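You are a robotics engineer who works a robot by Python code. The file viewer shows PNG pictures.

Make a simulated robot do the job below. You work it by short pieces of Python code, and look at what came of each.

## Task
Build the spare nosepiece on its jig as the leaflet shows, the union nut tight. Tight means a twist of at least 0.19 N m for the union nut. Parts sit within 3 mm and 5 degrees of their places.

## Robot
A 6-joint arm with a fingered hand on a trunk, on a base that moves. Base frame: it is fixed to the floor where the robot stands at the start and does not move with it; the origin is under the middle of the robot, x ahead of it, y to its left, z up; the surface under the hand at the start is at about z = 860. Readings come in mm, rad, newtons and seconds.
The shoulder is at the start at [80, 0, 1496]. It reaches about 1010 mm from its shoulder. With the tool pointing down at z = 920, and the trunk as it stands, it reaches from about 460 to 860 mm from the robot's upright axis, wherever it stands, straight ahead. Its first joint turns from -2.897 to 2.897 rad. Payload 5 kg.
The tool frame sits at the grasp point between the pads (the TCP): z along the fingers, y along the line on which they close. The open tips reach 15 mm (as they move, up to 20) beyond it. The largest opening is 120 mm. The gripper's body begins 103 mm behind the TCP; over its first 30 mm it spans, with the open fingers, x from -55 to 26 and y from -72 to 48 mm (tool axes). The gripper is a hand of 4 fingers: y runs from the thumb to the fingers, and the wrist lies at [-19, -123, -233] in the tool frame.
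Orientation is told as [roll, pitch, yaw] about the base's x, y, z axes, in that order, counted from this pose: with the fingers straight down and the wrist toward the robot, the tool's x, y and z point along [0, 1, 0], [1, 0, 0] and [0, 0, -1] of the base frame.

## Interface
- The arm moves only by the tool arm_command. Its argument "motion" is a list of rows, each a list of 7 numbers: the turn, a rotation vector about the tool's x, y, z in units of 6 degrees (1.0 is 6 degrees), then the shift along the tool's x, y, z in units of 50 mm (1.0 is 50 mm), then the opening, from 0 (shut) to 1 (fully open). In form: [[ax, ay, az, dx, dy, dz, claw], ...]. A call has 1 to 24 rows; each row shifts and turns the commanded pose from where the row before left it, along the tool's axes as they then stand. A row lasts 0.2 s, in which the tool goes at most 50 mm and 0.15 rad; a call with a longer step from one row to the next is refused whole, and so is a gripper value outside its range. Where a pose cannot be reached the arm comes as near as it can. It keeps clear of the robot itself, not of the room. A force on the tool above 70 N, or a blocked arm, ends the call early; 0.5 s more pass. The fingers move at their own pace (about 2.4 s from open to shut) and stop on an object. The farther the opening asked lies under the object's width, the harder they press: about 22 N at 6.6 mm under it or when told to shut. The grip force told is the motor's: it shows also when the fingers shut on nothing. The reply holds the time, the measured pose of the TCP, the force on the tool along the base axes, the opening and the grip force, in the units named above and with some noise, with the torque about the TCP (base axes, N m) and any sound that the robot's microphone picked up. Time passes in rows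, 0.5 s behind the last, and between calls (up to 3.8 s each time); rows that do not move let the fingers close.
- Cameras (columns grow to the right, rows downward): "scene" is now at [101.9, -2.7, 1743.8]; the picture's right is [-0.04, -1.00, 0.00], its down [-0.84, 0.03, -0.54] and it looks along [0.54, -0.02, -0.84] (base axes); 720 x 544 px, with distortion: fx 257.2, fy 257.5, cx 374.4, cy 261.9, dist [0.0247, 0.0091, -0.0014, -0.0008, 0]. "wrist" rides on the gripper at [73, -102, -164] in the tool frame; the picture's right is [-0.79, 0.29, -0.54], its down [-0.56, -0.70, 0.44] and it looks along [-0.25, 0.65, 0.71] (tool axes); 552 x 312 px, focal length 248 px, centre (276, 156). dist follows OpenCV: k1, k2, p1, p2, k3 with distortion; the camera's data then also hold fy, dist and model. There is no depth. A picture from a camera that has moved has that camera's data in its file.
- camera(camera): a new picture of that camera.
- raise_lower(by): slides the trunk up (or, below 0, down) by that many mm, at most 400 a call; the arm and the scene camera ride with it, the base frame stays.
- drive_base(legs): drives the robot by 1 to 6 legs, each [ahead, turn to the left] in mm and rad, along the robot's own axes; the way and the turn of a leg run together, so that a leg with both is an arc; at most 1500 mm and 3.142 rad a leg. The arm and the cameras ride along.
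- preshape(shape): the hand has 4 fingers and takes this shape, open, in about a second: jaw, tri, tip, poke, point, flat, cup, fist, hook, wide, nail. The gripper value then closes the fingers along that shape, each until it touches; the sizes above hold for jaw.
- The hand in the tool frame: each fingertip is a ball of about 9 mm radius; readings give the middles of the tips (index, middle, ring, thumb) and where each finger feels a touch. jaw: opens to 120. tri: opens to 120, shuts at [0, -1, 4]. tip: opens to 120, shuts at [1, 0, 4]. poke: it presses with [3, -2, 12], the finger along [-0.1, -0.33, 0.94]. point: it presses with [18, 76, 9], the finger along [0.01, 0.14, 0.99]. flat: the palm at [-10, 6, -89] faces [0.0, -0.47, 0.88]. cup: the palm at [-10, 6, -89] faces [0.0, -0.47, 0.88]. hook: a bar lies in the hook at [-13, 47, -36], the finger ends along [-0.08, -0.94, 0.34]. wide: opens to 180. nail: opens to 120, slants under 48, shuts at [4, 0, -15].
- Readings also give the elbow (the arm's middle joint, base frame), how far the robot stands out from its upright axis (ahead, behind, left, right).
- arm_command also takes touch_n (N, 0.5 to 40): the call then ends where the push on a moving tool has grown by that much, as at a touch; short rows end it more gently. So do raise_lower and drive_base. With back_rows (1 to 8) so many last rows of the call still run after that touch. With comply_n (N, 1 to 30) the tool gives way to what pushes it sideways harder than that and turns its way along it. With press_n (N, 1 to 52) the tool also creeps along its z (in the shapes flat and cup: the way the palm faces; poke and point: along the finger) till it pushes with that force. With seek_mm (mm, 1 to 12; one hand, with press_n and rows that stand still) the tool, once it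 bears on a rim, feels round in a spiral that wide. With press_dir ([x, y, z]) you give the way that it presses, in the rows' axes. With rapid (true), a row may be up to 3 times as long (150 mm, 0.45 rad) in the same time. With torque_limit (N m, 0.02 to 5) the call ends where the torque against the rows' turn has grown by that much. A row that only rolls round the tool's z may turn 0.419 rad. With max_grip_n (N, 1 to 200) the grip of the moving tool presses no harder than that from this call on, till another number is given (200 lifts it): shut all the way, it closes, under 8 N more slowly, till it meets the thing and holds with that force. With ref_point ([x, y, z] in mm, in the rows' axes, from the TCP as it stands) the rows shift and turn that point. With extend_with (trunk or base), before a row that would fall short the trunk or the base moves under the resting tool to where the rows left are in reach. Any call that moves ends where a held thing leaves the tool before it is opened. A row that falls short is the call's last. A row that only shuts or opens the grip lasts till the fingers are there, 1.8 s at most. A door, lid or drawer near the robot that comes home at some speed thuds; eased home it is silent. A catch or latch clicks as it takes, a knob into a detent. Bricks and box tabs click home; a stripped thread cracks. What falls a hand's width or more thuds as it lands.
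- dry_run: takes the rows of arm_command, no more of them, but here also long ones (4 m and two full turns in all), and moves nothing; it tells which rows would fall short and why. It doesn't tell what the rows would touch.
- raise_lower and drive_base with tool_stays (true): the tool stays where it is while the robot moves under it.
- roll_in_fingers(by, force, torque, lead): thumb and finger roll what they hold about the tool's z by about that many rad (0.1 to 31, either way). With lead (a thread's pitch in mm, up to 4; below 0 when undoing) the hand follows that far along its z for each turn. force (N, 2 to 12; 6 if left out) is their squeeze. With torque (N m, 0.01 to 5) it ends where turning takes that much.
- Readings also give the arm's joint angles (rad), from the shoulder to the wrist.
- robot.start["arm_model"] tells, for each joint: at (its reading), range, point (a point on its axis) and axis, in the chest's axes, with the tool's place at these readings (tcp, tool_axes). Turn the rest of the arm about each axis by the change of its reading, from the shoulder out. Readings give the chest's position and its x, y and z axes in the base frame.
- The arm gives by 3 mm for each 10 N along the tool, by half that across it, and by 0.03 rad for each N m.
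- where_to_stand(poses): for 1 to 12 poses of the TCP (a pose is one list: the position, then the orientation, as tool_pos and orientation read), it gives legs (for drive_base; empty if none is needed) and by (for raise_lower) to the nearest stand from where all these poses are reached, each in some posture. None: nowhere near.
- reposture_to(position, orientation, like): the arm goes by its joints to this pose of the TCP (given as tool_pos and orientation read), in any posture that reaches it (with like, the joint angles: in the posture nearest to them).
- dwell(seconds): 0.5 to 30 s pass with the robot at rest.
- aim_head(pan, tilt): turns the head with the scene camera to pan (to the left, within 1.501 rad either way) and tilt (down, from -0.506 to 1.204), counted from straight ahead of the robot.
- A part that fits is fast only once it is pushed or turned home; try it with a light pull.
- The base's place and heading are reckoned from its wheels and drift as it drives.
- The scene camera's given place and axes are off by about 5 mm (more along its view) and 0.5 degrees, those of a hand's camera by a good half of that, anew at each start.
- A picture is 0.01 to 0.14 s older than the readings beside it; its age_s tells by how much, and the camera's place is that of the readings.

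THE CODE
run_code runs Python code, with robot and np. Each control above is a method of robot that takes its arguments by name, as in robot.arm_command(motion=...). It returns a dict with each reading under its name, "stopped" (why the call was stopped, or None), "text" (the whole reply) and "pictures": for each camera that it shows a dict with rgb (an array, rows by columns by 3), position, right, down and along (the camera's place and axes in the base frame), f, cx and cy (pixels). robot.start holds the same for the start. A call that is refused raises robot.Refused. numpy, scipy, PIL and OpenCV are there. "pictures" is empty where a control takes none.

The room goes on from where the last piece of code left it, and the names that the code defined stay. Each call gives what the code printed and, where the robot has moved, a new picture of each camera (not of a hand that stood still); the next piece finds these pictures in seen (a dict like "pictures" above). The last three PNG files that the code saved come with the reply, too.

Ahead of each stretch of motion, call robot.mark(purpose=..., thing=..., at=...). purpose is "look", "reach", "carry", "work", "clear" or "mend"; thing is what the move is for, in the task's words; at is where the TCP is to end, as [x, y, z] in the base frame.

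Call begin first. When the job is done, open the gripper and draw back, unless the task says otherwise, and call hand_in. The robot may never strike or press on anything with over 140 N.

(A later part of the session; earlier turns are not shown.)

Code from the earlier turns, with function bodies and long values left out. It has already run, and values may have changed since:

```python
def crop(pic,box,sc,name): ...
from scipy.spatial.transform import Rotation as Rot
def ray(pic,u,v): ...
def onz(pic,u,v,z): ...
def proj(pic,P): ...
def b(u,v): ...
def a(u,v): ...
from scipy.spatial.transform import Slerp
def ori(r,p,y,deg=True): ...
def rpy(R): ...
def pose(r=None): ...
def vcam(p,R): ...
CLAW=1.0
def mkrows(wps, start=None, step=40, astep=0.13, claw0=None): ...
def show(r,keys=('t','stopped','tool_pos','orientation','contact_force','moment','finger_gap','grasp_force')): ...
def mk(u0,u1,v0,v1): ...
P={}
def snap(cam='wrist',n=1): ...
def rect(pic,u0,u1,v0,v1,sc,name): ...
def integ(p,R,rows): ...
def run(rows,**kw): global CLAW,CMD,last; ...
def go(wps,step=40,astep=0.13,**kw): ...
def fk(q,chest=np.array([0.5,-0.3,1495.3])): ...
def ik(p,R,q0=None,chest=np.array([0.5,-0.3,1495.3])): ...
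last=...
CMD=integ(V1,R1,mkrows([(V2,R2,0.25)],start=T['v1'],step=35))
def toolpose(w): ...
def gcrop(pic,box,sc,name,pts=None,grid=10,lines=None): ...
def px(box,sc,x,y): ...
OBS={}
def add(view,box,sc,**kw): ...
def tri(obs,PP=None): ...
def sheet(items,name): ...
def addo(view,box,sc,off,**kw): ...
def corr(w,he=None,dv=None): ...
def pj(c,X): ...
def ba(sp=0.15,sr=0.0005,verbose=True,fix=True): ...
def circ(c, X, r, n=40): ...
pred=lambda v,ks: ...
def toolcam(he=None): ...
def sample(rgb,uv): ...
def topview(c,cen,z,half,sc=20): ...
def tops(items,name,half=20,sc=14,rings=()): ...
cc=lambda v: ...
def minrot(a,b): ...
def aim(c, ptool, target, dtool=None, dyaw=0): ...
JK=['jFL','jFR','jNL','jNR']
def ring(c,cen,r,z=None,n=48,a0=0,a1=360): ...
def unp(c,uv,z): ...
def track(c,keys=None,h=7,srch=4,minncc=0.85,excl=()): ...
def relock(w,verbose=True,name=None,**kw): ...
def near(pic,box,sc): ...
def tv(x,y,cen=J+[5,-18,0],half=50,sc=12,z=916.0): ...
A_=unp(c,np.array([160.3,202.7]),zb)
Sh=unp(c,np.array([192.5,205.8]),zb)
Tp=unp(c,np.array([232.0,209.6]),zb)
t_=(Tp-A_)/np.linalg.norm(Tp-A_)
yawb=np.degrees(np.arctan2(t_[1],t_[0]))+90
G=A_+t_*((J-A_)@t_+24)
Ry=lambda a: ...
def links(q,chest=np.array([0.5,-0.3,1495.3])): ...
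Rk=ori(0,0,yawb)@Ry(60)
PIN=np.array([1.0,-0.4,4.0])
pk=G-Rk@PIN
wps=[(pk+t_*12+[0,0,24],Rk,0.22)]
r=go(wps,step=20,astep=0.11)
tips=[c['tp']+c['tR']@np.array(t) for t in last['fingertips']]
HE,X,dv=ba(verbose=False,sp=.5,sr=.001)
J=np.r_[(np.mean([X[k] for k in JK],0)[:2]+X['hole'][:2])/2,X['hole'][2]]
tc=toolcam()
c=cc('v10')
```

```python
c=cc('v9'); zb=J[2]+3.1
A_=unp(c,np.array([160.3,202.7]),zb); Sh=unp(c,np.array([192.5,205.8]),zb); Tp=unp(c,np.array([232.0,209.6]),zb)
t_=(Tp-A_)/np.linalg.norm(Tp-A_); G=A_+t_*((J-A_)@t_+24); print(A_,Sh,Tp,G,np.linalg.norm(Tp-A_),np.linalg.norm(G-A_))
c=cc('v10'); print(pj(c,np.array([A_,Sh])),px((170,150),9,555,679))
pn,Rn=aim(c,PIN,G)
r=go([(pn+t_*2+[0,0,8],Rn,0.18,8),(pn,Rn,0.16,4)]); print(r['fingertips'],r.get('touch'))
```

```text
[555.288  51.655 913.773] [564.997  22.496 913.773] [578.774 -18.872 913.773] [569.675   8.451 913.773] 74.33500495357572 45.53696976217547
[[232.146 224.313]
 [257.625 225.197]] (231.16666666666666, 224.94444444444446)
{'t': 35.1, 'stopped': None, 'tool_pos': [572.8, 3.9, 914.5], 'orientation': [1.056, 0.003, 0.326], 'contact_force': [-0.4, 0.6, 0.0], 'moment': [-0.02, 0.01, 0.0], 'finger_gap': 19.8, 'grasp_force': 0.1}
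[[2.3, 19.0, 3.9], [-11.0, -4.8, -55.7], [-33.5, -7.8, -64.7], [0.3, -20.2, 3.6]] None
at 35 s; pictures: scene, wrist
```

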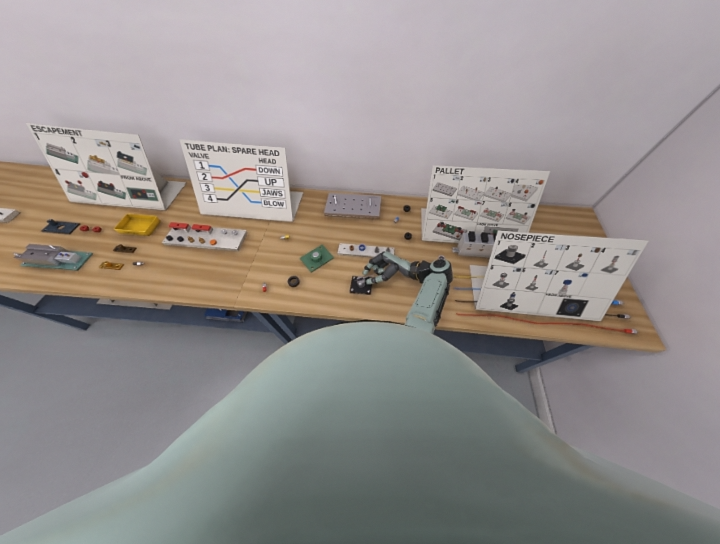

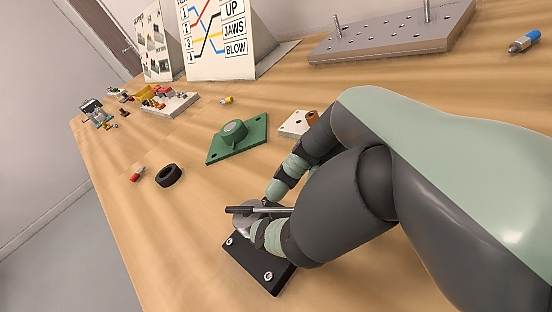

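```python
c=relock(seen['wrist'],name='v11',excl=['jFR'],minncc=0.8); print(c['tp'],rpy(c['tR']),CMD[0],rpy(CMD[1]))
tips=[c['tp']+c['tR']@np.array(t) for t in last['fingertips']]; print(tips[0]-G,tips[3]-G,c['tp']+c['tR']@PIN-G, c['tR'].T@(G-c['tp']))
gcrop(P['v11'],(200,160,320,270),10,'a.png',lines=[ring(c,J,15.3),circ(c,tips[0],8.5),circ(c,tips[3],8.5)],pts=pj(c,np.array([A_,Sh,G,Tp]+[X[k] for k in JK])))
```

```text
relock 18 [ 0.237 -0.466 -1.008] [0.025 1.01  0.167] rms 0.32 {'jNL': [0.1, 0.1], 'rcFL': [0.6, 0.1], 'g2': [-0.6, 0.3], 'g4': [-1.1, -0.3], 'gh2': [0.7, -0.2]}
[570.965   5.591 914.462] [1.054 0.002 0.327] [571.291   5.    914.512] [1.047 0.    0.323]
[17.83   7.529  0.721] [-18.896  -6.242  -0.784] [-0.367  0.773 -0.416] [ 0.942 -0.302  3.055]
at 35 s; pictures: a.png
```

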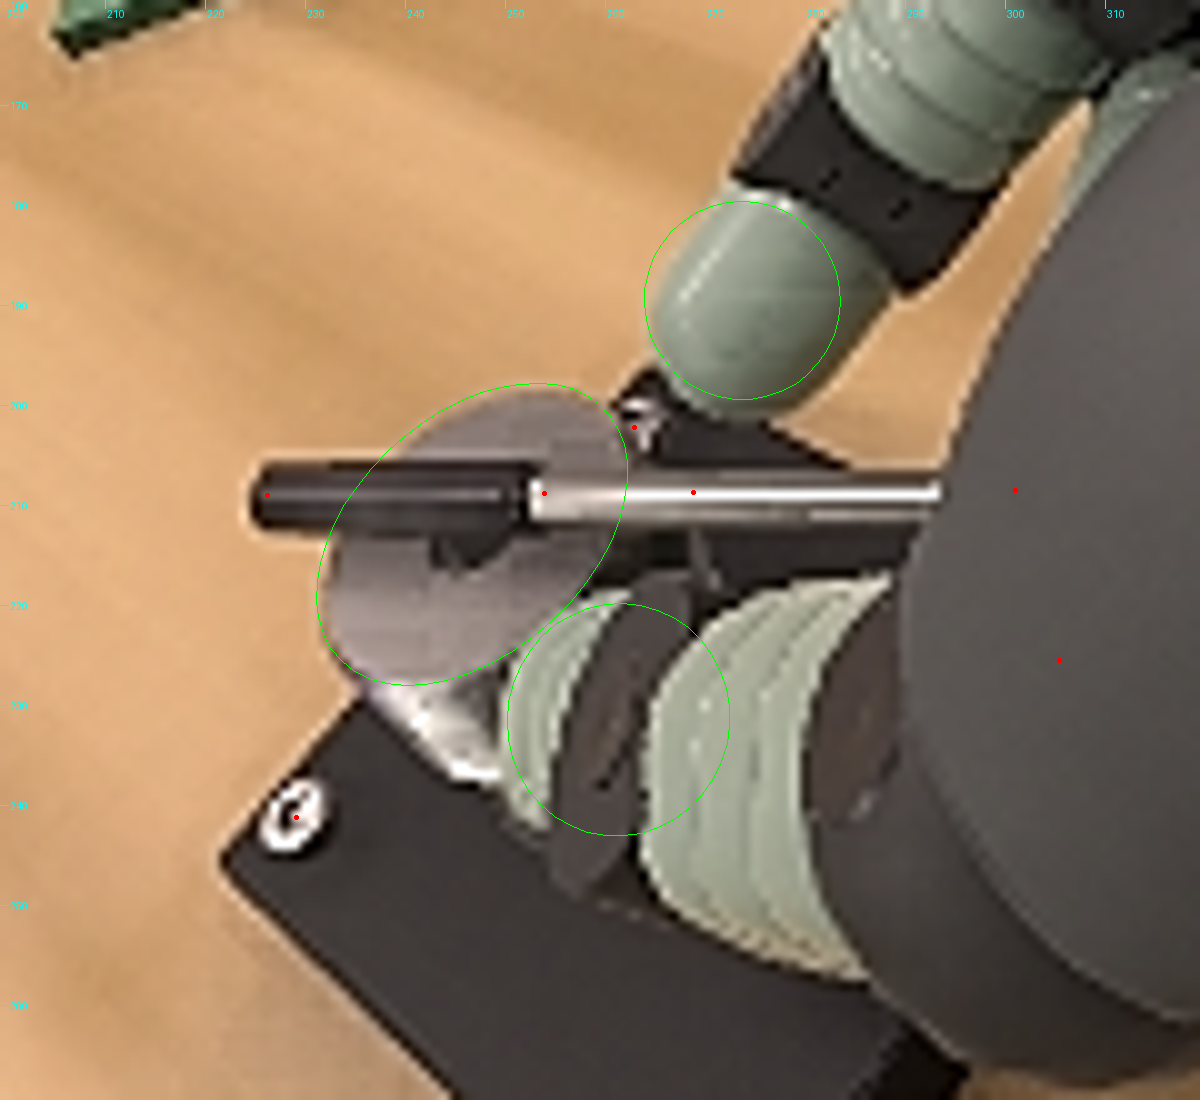

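```python
r=run([[0,0,0,0,0,0,0.08],[0,0,0,0,0,0,0.0]],max_grip_n=7); show(r); print(r['fingertips'],r.get('touch'))
w=snap(); gcrop(w,(200,160,320,270),10,'a.png',pts=pj(c,np.array([A_,Sh,G,Tp])))
```

```text
{'t': 36.6, 'stopped': None, 'tool_pos': [572.7, 3.8, 914.4], 'orientation': [1.053, 0.004, 0.326], 'contact_force': [0.1, 0.4, -0.7], 'moment': [0.03, -0.02, 0.01], 'finger_gap': 2.7, 'grasp_force': 7.4}
[[2.0, 9.9, 5.2], [-10.7, -3.9, -62.0], [-33.7, -7.7, -70.7], [0.3, -9.4, 3.0]] [[1.1, 3.1, 3.8], None, None, [0.6, -0.8, 4.0]]
at 37 s; pictures: scene, wrist, a.png
```

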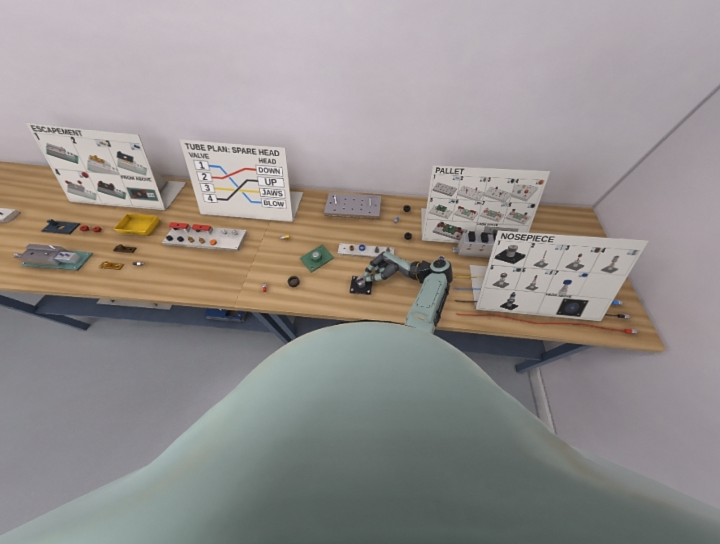

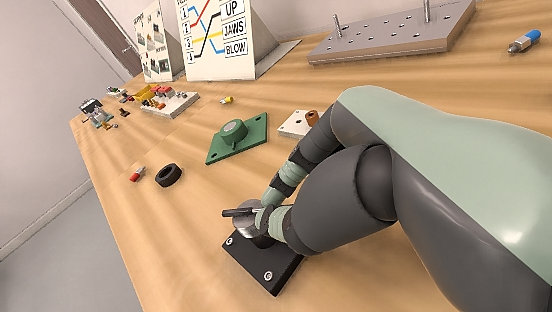

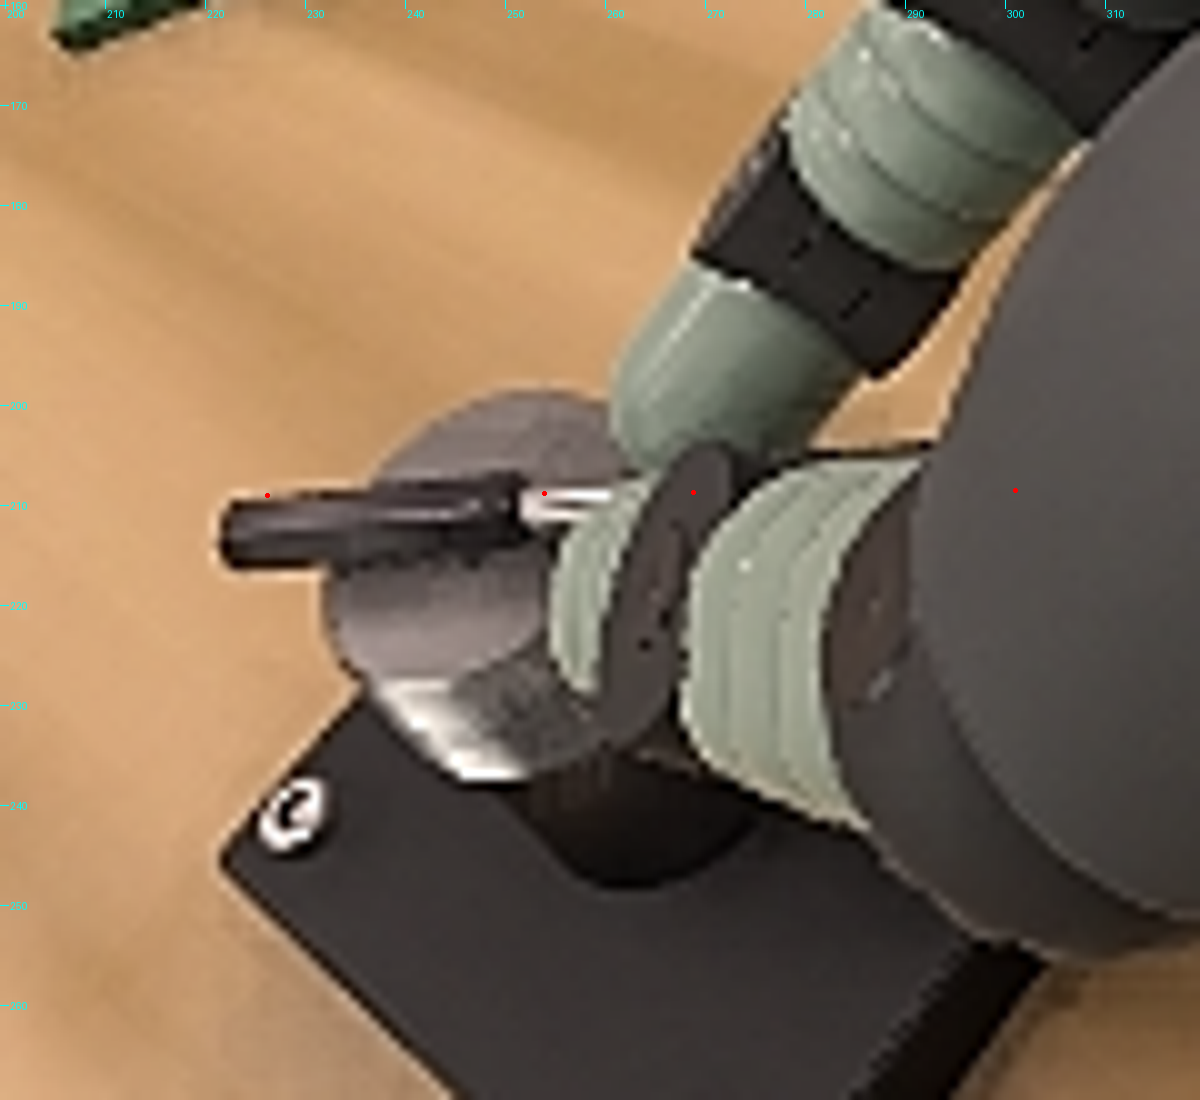

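```python
c=relock(seen['wrist'],name='v12',excl=['jFR'],minncc=0.8); print(c['tp'])
gcrop(P['v12'],(212,195,277,230),20,'a.png')
e_=unp(c,np.array([223.2,212.9]),zb); s_=unp(c,np.array([251.3,210.0]),zb)
print(e_,s_,np.linalg.norm(e_-s_))
et=c['tR'].T@(e_-c['tp']); st=c['tR'].T@(s_-c['tp']); d_=(et-st)/np.linalg.norm(et-st); print(et,st,d_,et-d_*((et-PIN)@d_),(et-PIN)@d_)
Ri=ori(0,0,5)@Ry(-30); Ri=minrot(Ri@d_,np.array([0,0,-1.]))@Ri; pi_=J+[0,0,14]-Ri@et
print(pi_,np.degrees(rpy(Ri)),ik(pi_,Ri))
sl=Slerp([0,1],Rot.from_matrix([CMD[1],Ri]))
wps=[(CMD[0]+[0,0,12],None,0,6)]
p1_=wps[0][0]
for f_ in np.linspace(0,1,16)[1:]:
    pp=p1_+(pi_-p1_)*f_; pp[2]=p1_[2]+(pi_[2]-p1_[2])*np.sin(f_*np.pi/2)+4*np.sin(f_*np.pi); R=sl(f_).as_matrix(); wps.append((pp,R,0,20))
print([round((w[0]+w[1]@et)[2]-J[2]) for w in wps[1:]])
rows=mkrows(wps,start=CMD); print(len(rows),robot.dry_run(motion=rows)['text'])
```

```text
relock 18 [ 0.127 -0.499 -0.895] [0.14  1.173 0.168] rms 0.31 {'jNL': [0.1, 0.0], 'g4': [-1.1, -0.3], 'gh2': [0.7, -0.2]}
[570.764   5.494 914.418]
[550.752  51.455 913.773] [562.977  24.162 913.773] 29.906655525380753
[24.106 -4.193 43.757] [ 9.405 -1.378 17.866] [ 0.492 -0.094  0.866] [1.427 0.149 3.817] 46.13461526929863
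[560.308  31.416 974.8  ] [-29.589  -5.399   4.981] (array([-0.342, -0.048,  0.   ,  1.991, -0.608, -1.292,  0.07 ]), np.float64(1.780606185788737e-11))
[16, 16, 17, 17, 18, 18, 18, 18, 18, 17, 17, 16, 16, 15, 14]
17 every row is in reach
fingertips at the last pose, as now bent (base frame): [[572.0, 32.0, 971.0], [550.0, 51.0, 1034.0], [546.0, 35.0, 1051.0], [553.0, 29.0, 972.0]]
at 37 s; pictures: scene, wrist, a.png
```

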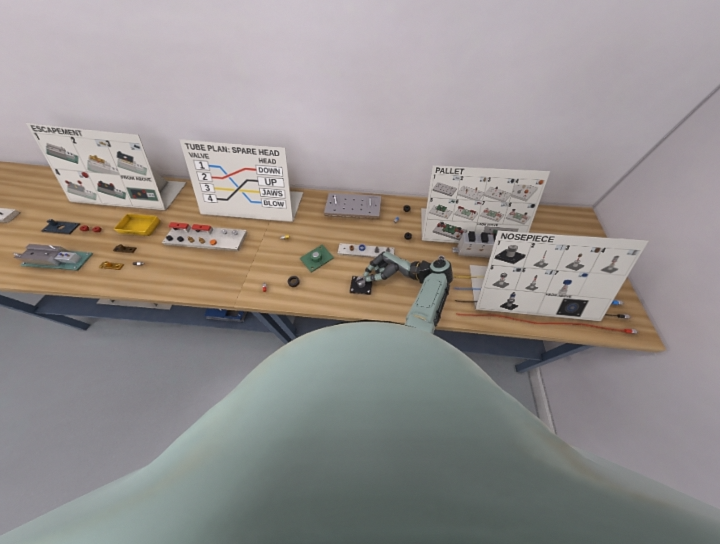

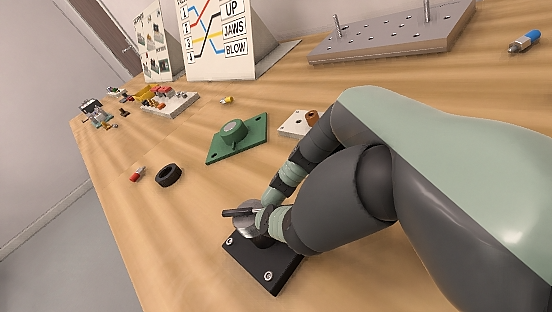

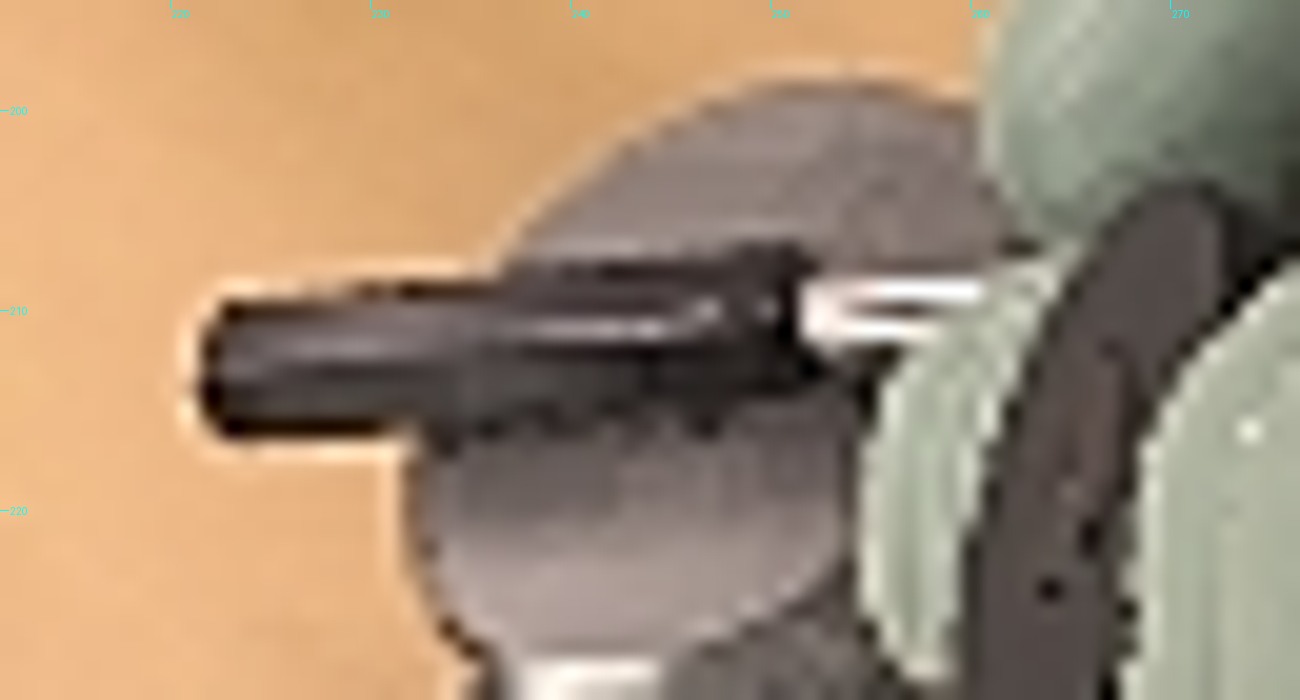

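```python
robot.mark(purpose='mend',thing='bit',at=pi_.tolist())
r=run(rows); show(r); print(r['fingertips'],r.get('touch'))
```

```text
{'t': 40.5, 'stopped': None, 'tool_pos': [560.9, 30.9, 975.7], 'orientation': [-0.515, -0.098, 0.086], 'contact_force': [-0.1, -0.3, 0.0], 'moment': [0.02, 0.02, 0.01], 'finger_gap': 2.4, 'grasp_force': 6.7}
[[2.0, 9.9, 5.2], [-10.7, -2.1, -68.8], [-33.0, -5.0, -77.2], [0.3, -9.4, 3.0]] [[1.7, 3.1, 4.9], None, None, [0.0, -0.5, 4.2]]
at 40 s; pictures: scene, wrist
```

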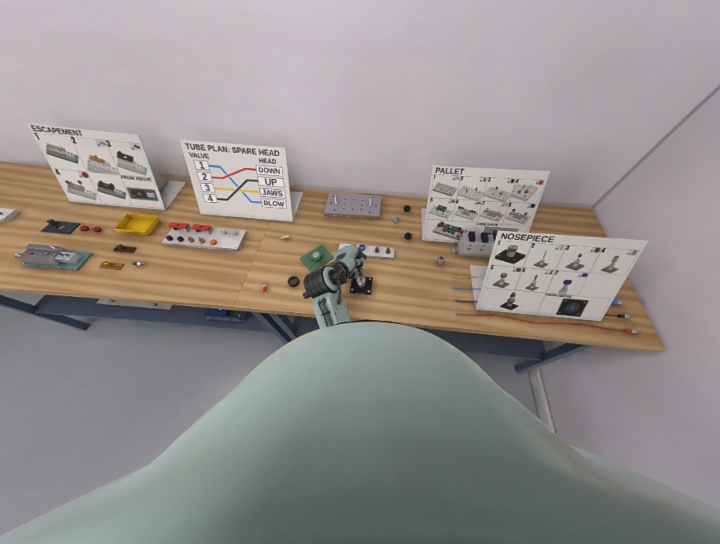

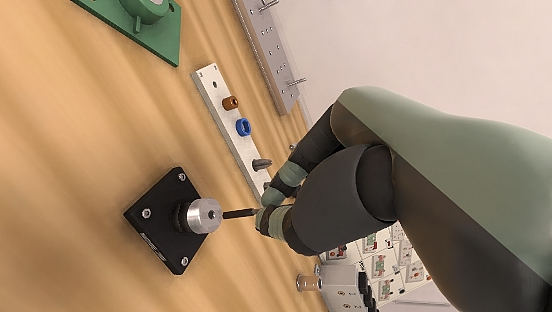

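```python
c=relock(seen['wrist'],name='v13',excl=['jFR'],minncc=0.8); print(c['tp'],rpy(c['tR']),CMD[0],rpy(CMD[1]))
B=c['tp']+c['tR']@et; print(B-J,c['tR']@d_)
gcrop(P['v13'],(180,185,280,250),14,'a.png',lines=[ring(c,J,4.5),ring(c,J,15.3)],pts=pj(c,np.array([B,c['tp']+c['tR']@st]+[X[k] for k in JK])))
```

```text
relock 18 [-2.864 -0.303 -0.063] [-0.226 -0.496  0.449] rms 0.32 {'jFL': [0.2, -0.1], 'jNL': [-0.2, -0.2], 'jNR': [-0.1, 0.1], 'cFL': [0.5, 0.9], 'g3': [1.0, 0.8]}
[559.985  31.399 974.586] [-0.515 -0.099  0.086] [560.308  31.416 974.8  ] [-0.516 -0.094  0.087]
[-0.102  0.063 13.788] [ 0.004  0.002 -1.   ]
at 40 s; pictures: a.png
```

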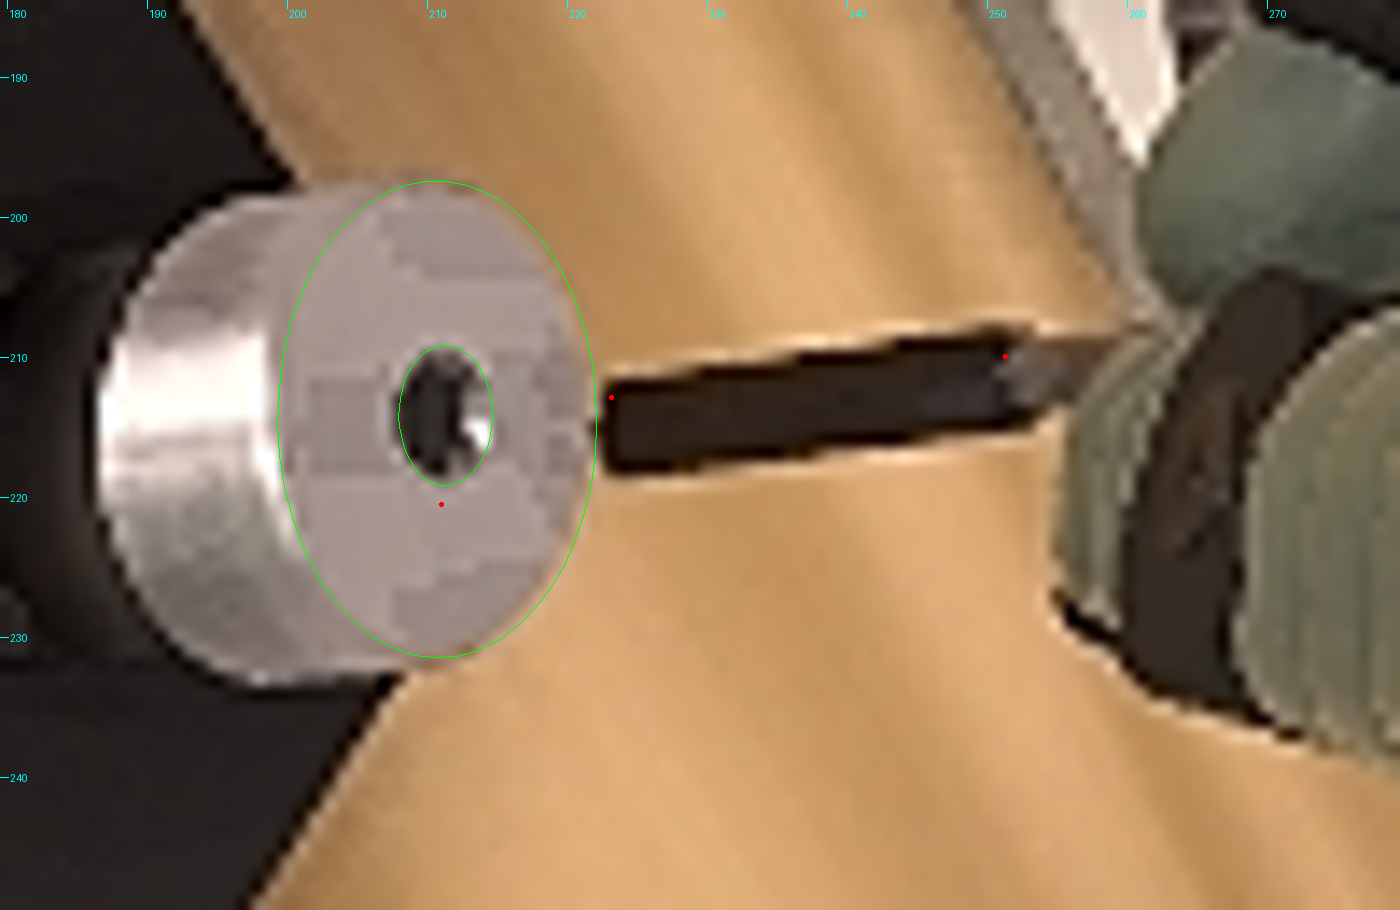

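```python
tc=toolcam()
def onsphere(c,uv,cen,L,near):
    o=c['position']; d=c['along']+(uv[0]-c['cx'])/c['f']*c['right']+(uv[1]-c['cy'])/c['f']*c['down']; d/=np.linalg.norm(d)
    b_=(cen-o)@d; disc=np.sqrt(max(0,b_**2-((cen-o)@(cen-o)-L*L))); return min([o+d*(b_+sg*disc) for sg in(1,-1)],key=lambda p:np.linalg.norm(p-near))
pin0=et-d_*46.1
for u in(223.3,223.7,224.1):
    e2=onsphere(tc,(u,215.0),pin0,46.1,et); print(u,e2,c['tp']+c['tR']@e2-J)
sc13=seen['scene']
gcrop(sc13,(340,255,385,300),24,'a.png',pts=proj(sc13,[J,B,B+[0,0,30]]+[X[k] for k in JK]),grid=5)
gcrop(P['s1'],(340,255,385,300),24,'b.png',pts=proj(P['s1'],[J]+[X[k] for k in JK]),grid=5)
```

```text
223.3 [23.09  -5.683 44.13 ] [-1.504 -1.13  13.817]
223.7 [22.701 -5.379 44.379] [-1.161 -1.563 13.821]
224.1 [22.313 -5.077 44.62 ] [-0.821 -1.992 13.833]
at 40 s; pictures: a.png, b.png
```

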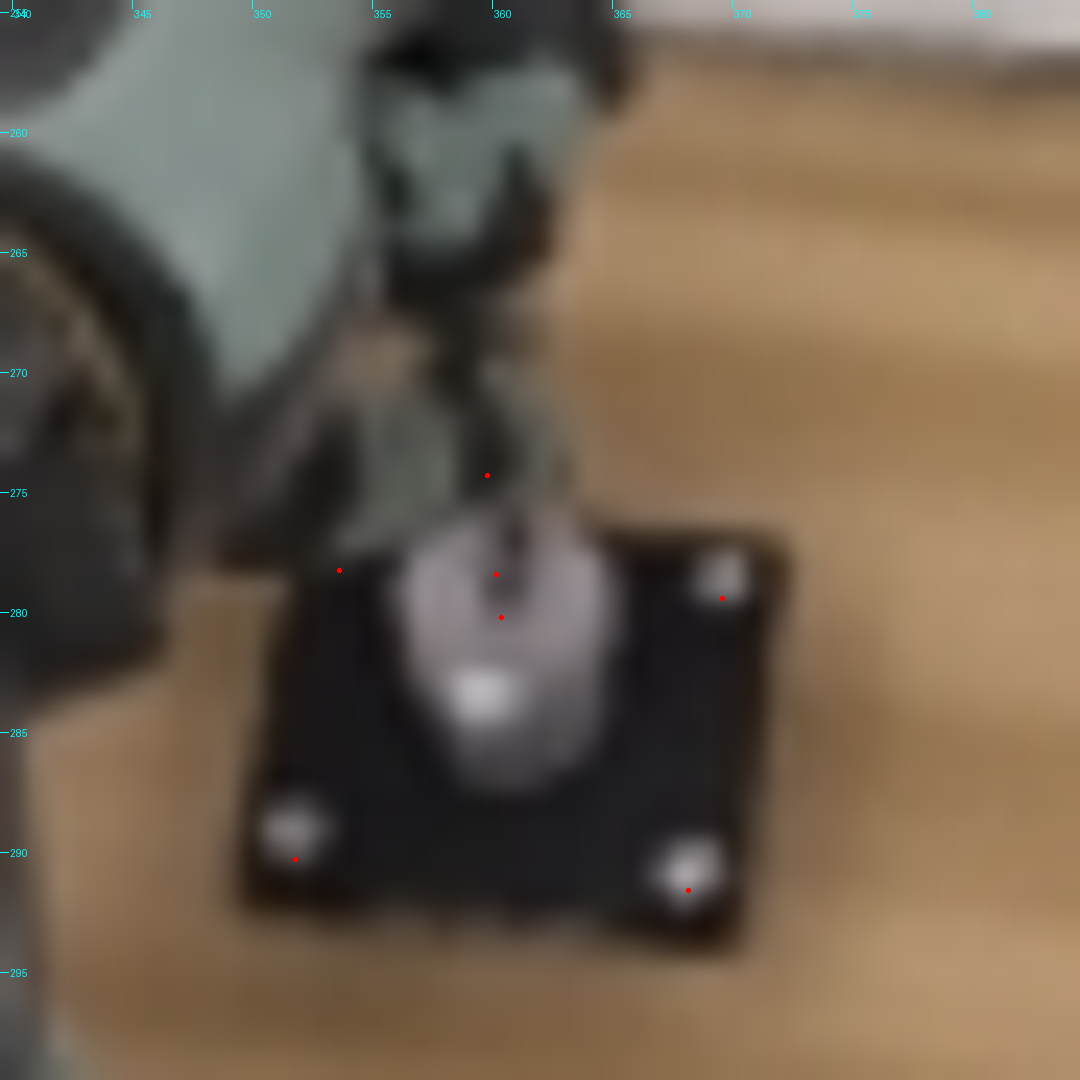

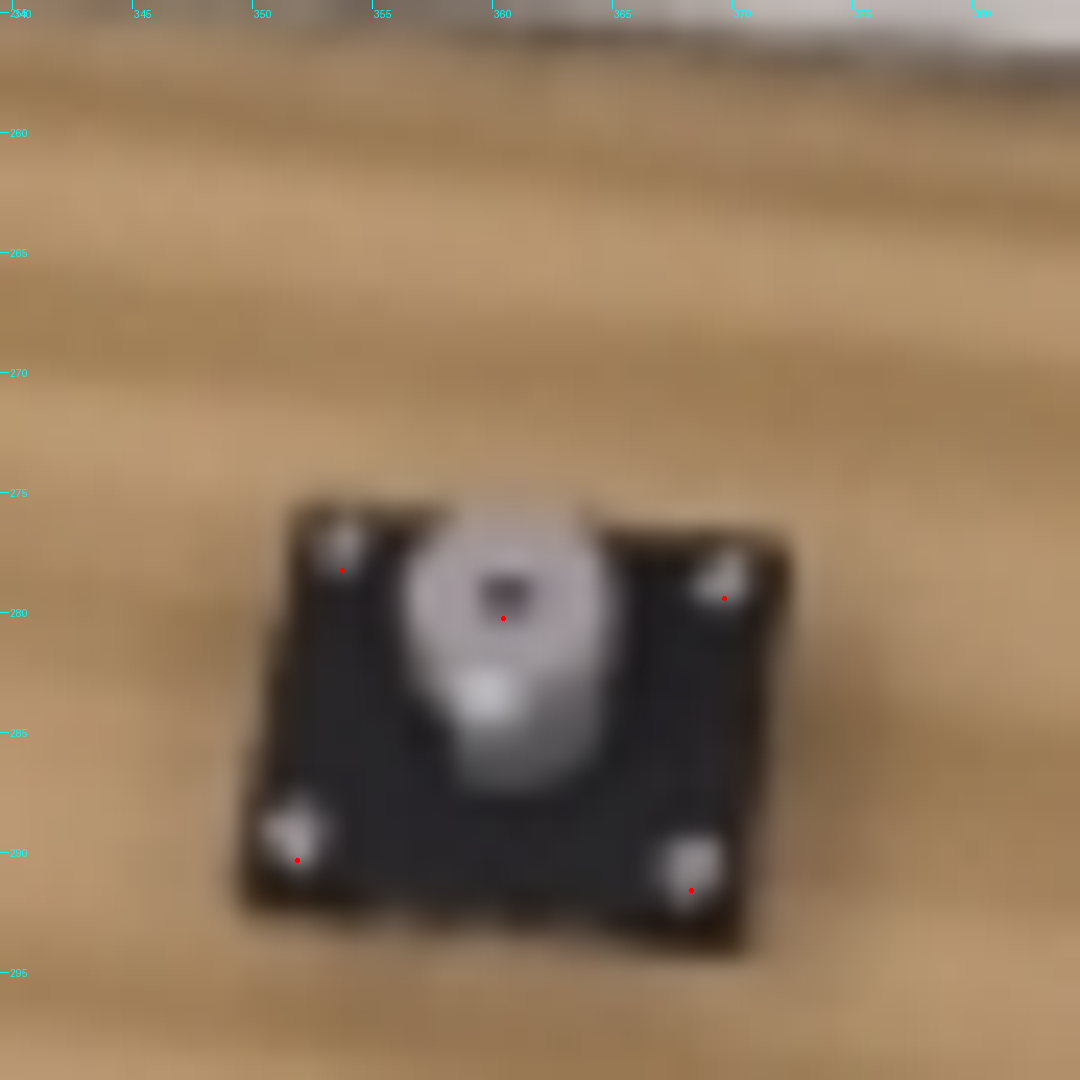

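```python
et=np.array([22.7,-5.4,44.4]); d_=et-np.array([0.9,-0.4,4.1]); d_/=np.linalg.norm(d_)
pn,Rn=aim(c,et,J+[0,0,2],d_)
r=go([(pn,Rn,0,3)])
```

```text
{'t': 41.5, 'stopped': None, 'tool_pos': [561.4, 31.0, 963.4], 'orientation': [-0.496, -0.099, 0.082], 'contact_force': [0.3, -0.7, -0.2], 'moment': [-0.06, 0.02, 0.06], 'finger_gap': 2.4, 'grasp_force': 6.8}
at 42 s; pictures: scene, wrist
```

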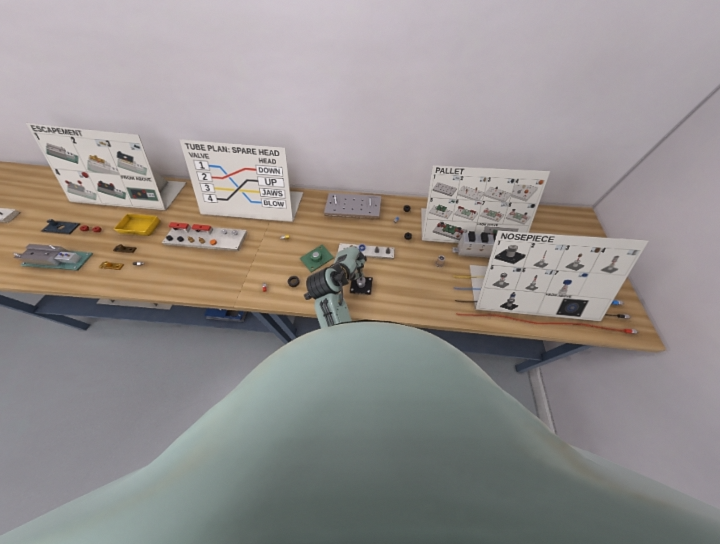

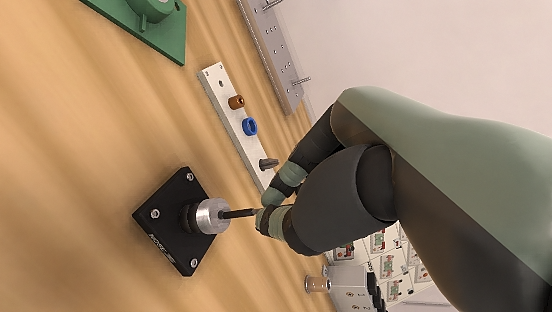

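```python
c=relock(seen['wrist'],name='v14',excl=['jFR'],minncc=0.8); print(c['tp'],rpy(c['tR']),CMD[0],rpy(CMD[1]))
B=c['tp']+c['tR']@et; print(B-J,c['tR']@d_)
gcrop(P['v14'],(200,190,270,238),20,'a.png',lines=[ring(c,J,4.7),ring(c,J,15.3),ring(c,B,3.3),pj(c,np.array([J,J+[0,0,40]]))])
gcrop(seen['scene'],(345,262,378,295),24,'b.png',grid=5)
```

```text
relock 17 [-0.726  0.911 -0.432] [ 0.039 -0.851 -0.386] rms 0.33 {'jFL': [0.2, -0.1], 'jNL': [-0.3, -0.0], 'jNR': [-0.1, -0.0], 'cFL': [0.4, 0.9], 'g3': [1.1, 0.7]}
[560.646  31.349 964.014] [-0.499 -0.1    0.085] [561.074  31.989 963.032] [-0.497 -0.104  0.085]
[-0.535 -0.817  3.202] [-0.009 -0.004 -1.   ]
at 42 s; pictures: a.png, b.png
```

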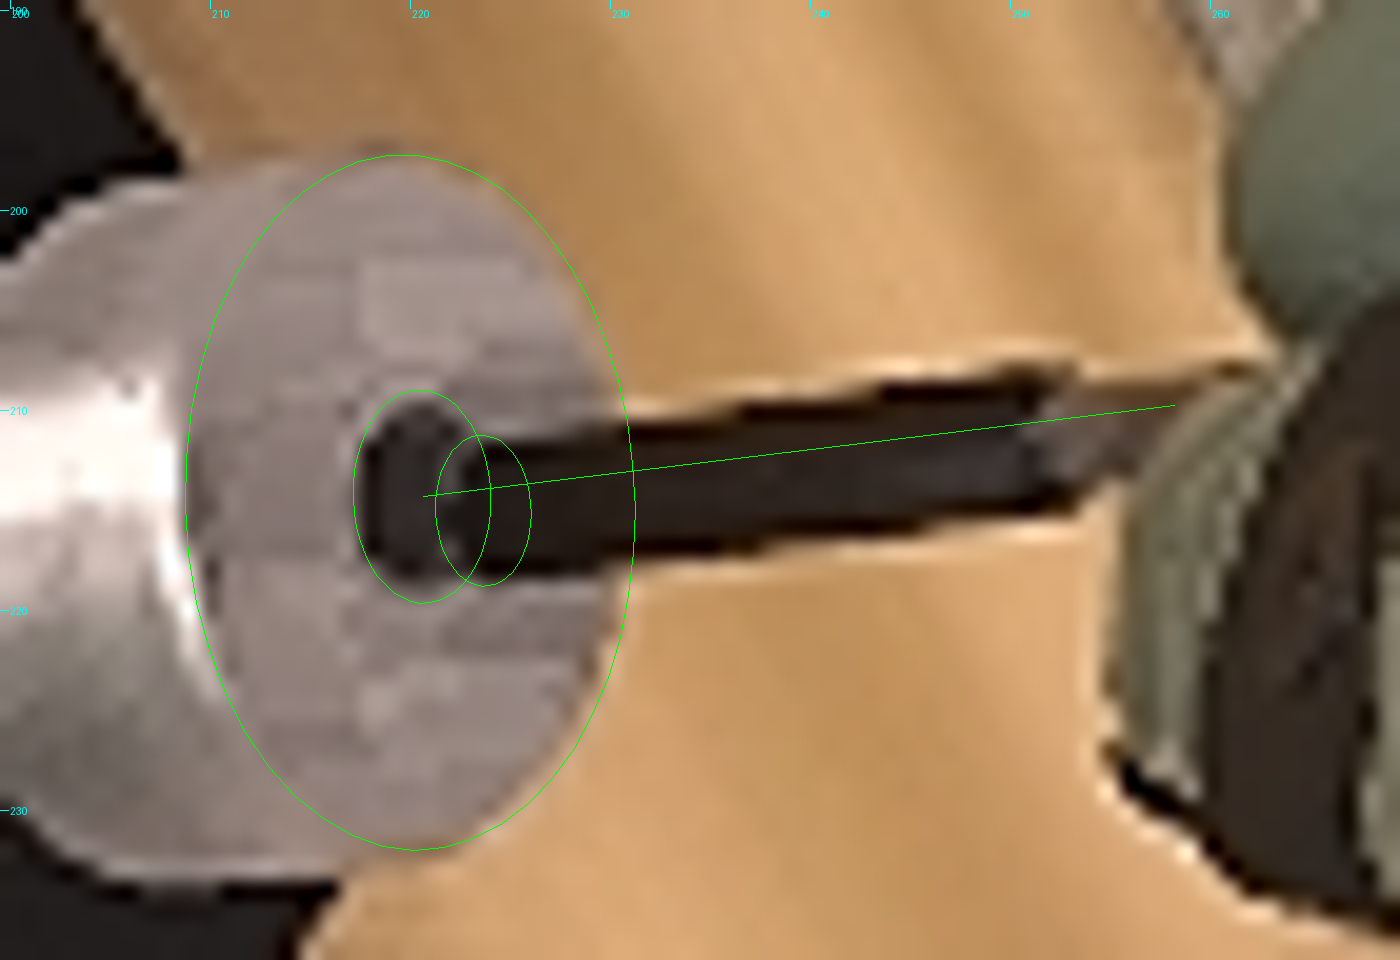

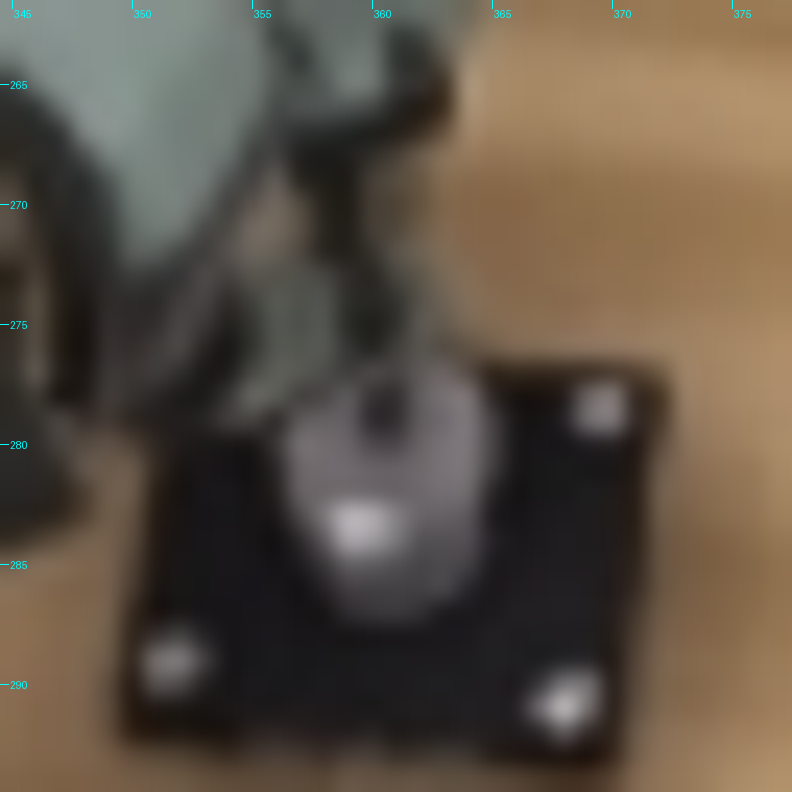

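```python
def run(rows,**kw):
    global last,CLAW,CMD
    r=robot.arm_command(motion=rows,**kw); last=r; CLAW=rows[-1][6]
    m=pose(r)
    if any(k in kw for k in('press_n','comply_n')): CMD=m; print('resync to reading')
    elif r['stopped']:
        import re
        print(r['stopped']); g=re.search(r'row (\d+)',r['stopped'])
        n=int(g.group(1)) if g else len(rows); best=None
        for i in range(n):
            for f_ in np.linspace(0,1,11):
                q=integ(*CMD,rows[:i]+[list(np.array(rows[i])*f_)])
                e=np.linalg.norm(q[0]-m[0])+60*np.linalg.norm(Rot.from_matrix(q[1].T@m[1]).as_rotvec())
                if best is None or e<best[0]: best=(e,q)
        CMD=best[1]; CLAW=rows[n-1][6]
    else: CMD=integ(*CMD,rows)
    return r
pn,Rn=aim(c,et,J+[0,0,1.5])
r=go([(pn,Rn,0,1.2),(pn+[0,0,-4],Rn,0,0.7)],touch_n=1.8); print(r['fingertips'],r.get('touch'))
```

```text
stopped in row 8: the force on the tool changed by as much as was asked; the commanded pose now lies on the row's line, as far along as the tool got
{'t': 44.1, 'stopped': "stopped in row 8: the force on the tool changed by as much as was asked; the commanded pose now lies on the row's line, as far along as the tool got", 'tool_pos': [562.6, 34.0, 959.4], 'orientation': [-0.493, -0.1, 0.083], 'contact_force': [0.4, -0.1, 0.9], 'moment': [0.0, 0.02, -0.02], 'finger_gap': 2.4, 'grasp_force': 7.2}
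[[2.0, 9.9, 5.2], [-10.7, -2.1, -68.8], [-33.0, -5.0, -77.2], [0.3, -9.4, 3.0]] [[0.5, 3.4, 4.1], None, None, [1.4, -1.1, 4.0]]
at 44 s; pictures: scene, wrist
```

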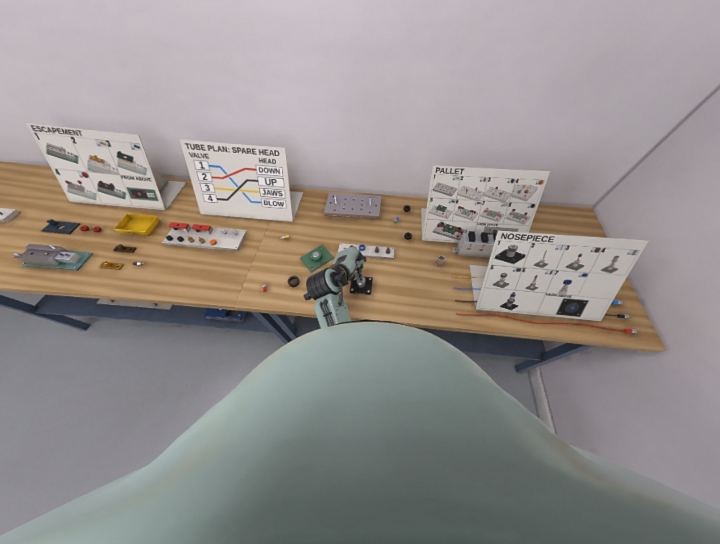

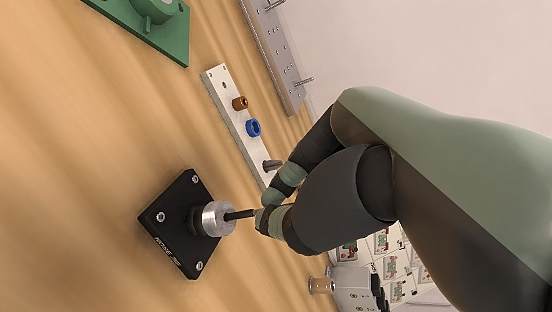

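```python
c=relock(seen['wrist'],name='v15',excl=['jFR'],minncc=0.8); print(c['tp'],rpy(c['tR']),CMD[0],rpy(CMD[1]))
B=c['tp']+c['tR']@et; print(B-J,c['tR']@d_)
gcrop(P['v15'],(200,190,270,238),20,'a.png',lines=[ring(c,J,4.7),pj(c,np.array([J,J+[0,0,40]]))])
```

```text
relock 18 [-0.283  0.211 -0.502] [-0.099 -0.451  0.083] rms 0.35 {'jFL': [-0.0, -0.4], 'jNL': [-0.1, -0.2], 'jNR': [-0.0, 0.1], 'cFL': [0.5, 1.0], 'g3': [1.2, 0.8]}
[561.836  33.871 958.734] [-0.493 -0.102  0.085] [561.609  32.806 959.397] [-0.497 -0.104  0.085]
[ 0.735  1.988 -2.085] [-0.007  0.002 -1.   ]
at 44 s; pictures: a.png
```

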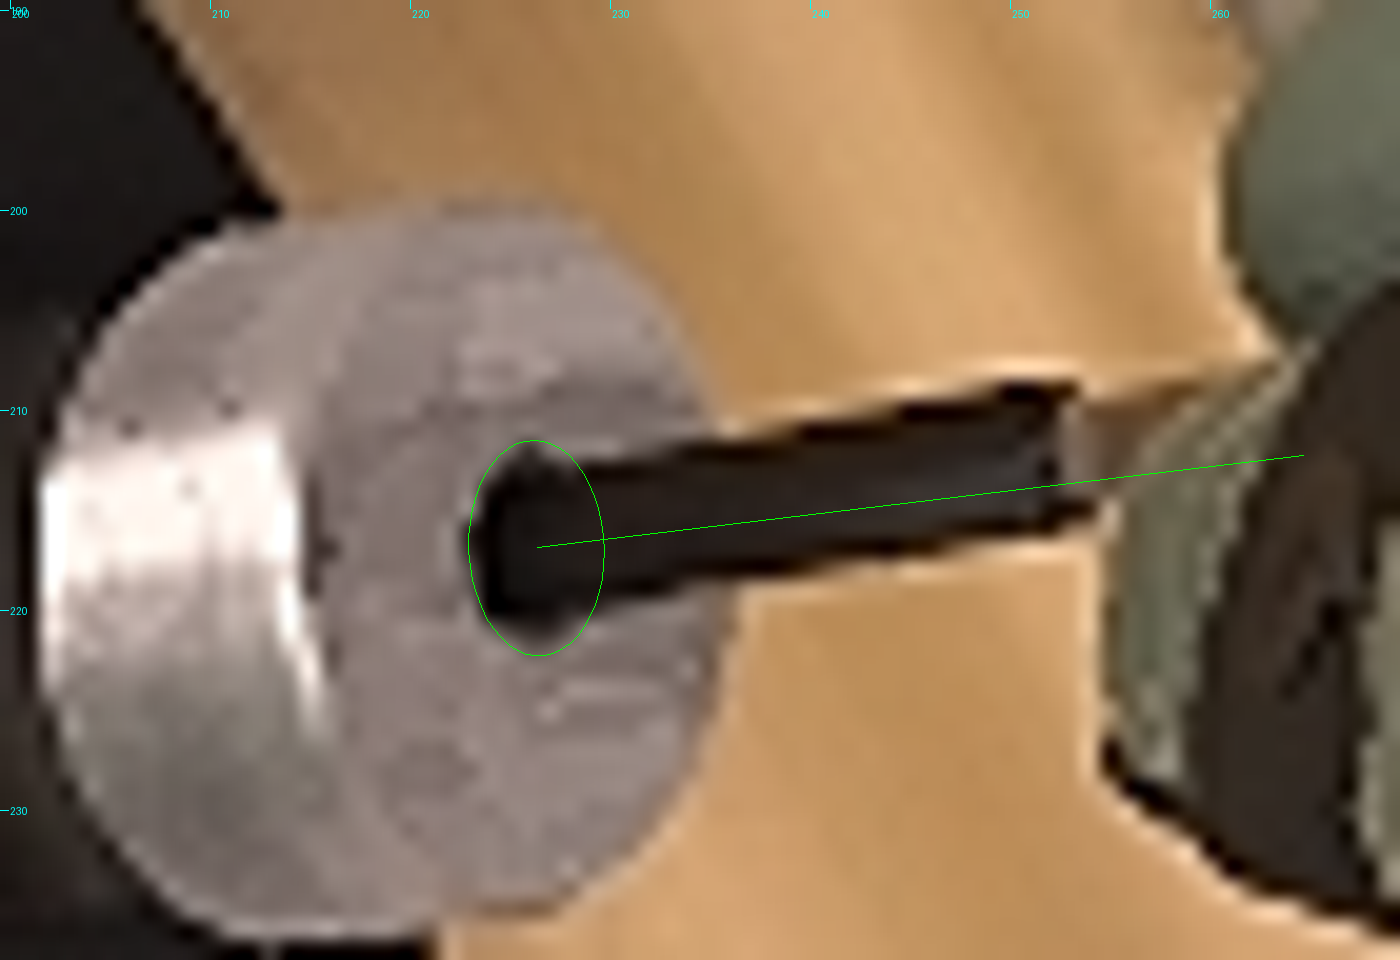

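```python
pn=CMD[0]+[-0.7,-1.2,0]
r=go([(pn,None,0,0.7),(pn+[0,0,-5],None,0,0.6)],touch_n=2.5); print(r['fingertips'],r.get('touch'))
```

```text
stopped in row 5: the force on the tool changed by as much as was asked; the commanded pose now lies on the row's line, as far along as the tool got
{'t': 45.5, 'stopped': "stopped in row 5: the force on the tool changed by as much as was asked; the commanded pose now lies on the row's line, as far along as the tool got", 'tool_pos': [562.8, 33.9, 957.5], 'orientation': [-0.493, -0.1, 0.083], 'contact_force': [0.3, -0.1, 1.6], 'moment': [0.04, 0.01, -0.02], 'finger_gap': 2.4, 'grasp_force': 7.1}
[[2.0, 9.9, 5.2], [-10.7, -2.1, -68.8], [-33.0, -5.0, -77.2], [0.3, -9.4, 3.0]] [[1.5, 4.1, 3.3], None, None, [0.9, -0.8, 3.5]]
at 46 s; pictures: scene, wrist
```

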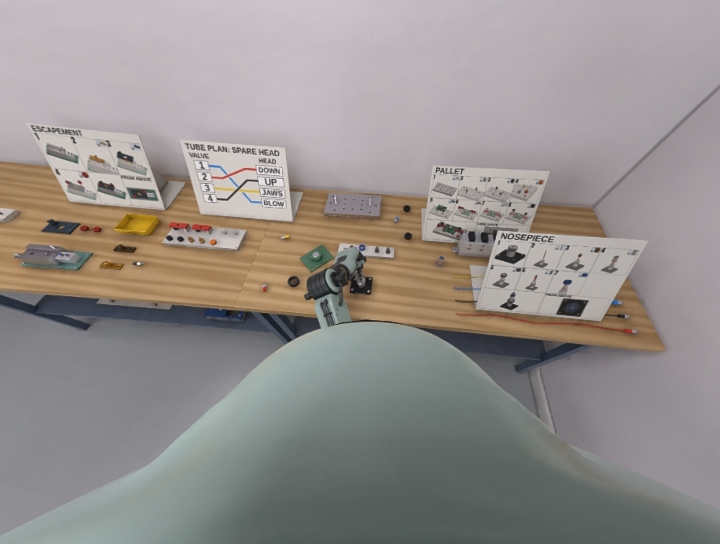

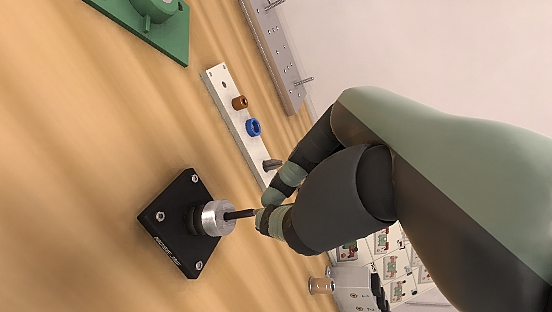

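```python
c=relock(seen['wrist'],name='v16',excl=['jFR'],minncc=0.8); print(c['tp'],rpy(c['tR']),CMD[0],rpy(CMD[1]))
B=c['tp']+c['tR']@et; print(B-J,c['tR']@d_)
gcrop(P['v16'],(200,190,270,238),20,'a.png',lines=[ring(c,J,4.7),pj(c,np.array([J,J+[0,0,40]]))],pts=pj(c,np.array([J+[0,0,z] for z in(10,15,20,25,30)])))
```

```text
relock 17 [-0.44   0.16   0.627] [-0.137 -2.02  -0.333] rms 0.35 {'jFL': [-0.0, -0.4], 'jNL': [-0.3, -0.1], 'jNR': [0.1, 0.1], 'cFL': [0.4, 0.9], 'g3': [1.1, 0.6]}
[562.018  32.82  958.148] [-0.493 -0.102  0.085] [561.609  32.806 959.397] [-0.497 -0.104  0.085]
[ 0.946  0.969 -2.672] [-0.006  0.002 -1.   ]
at 46 s; pictures: a.png
```

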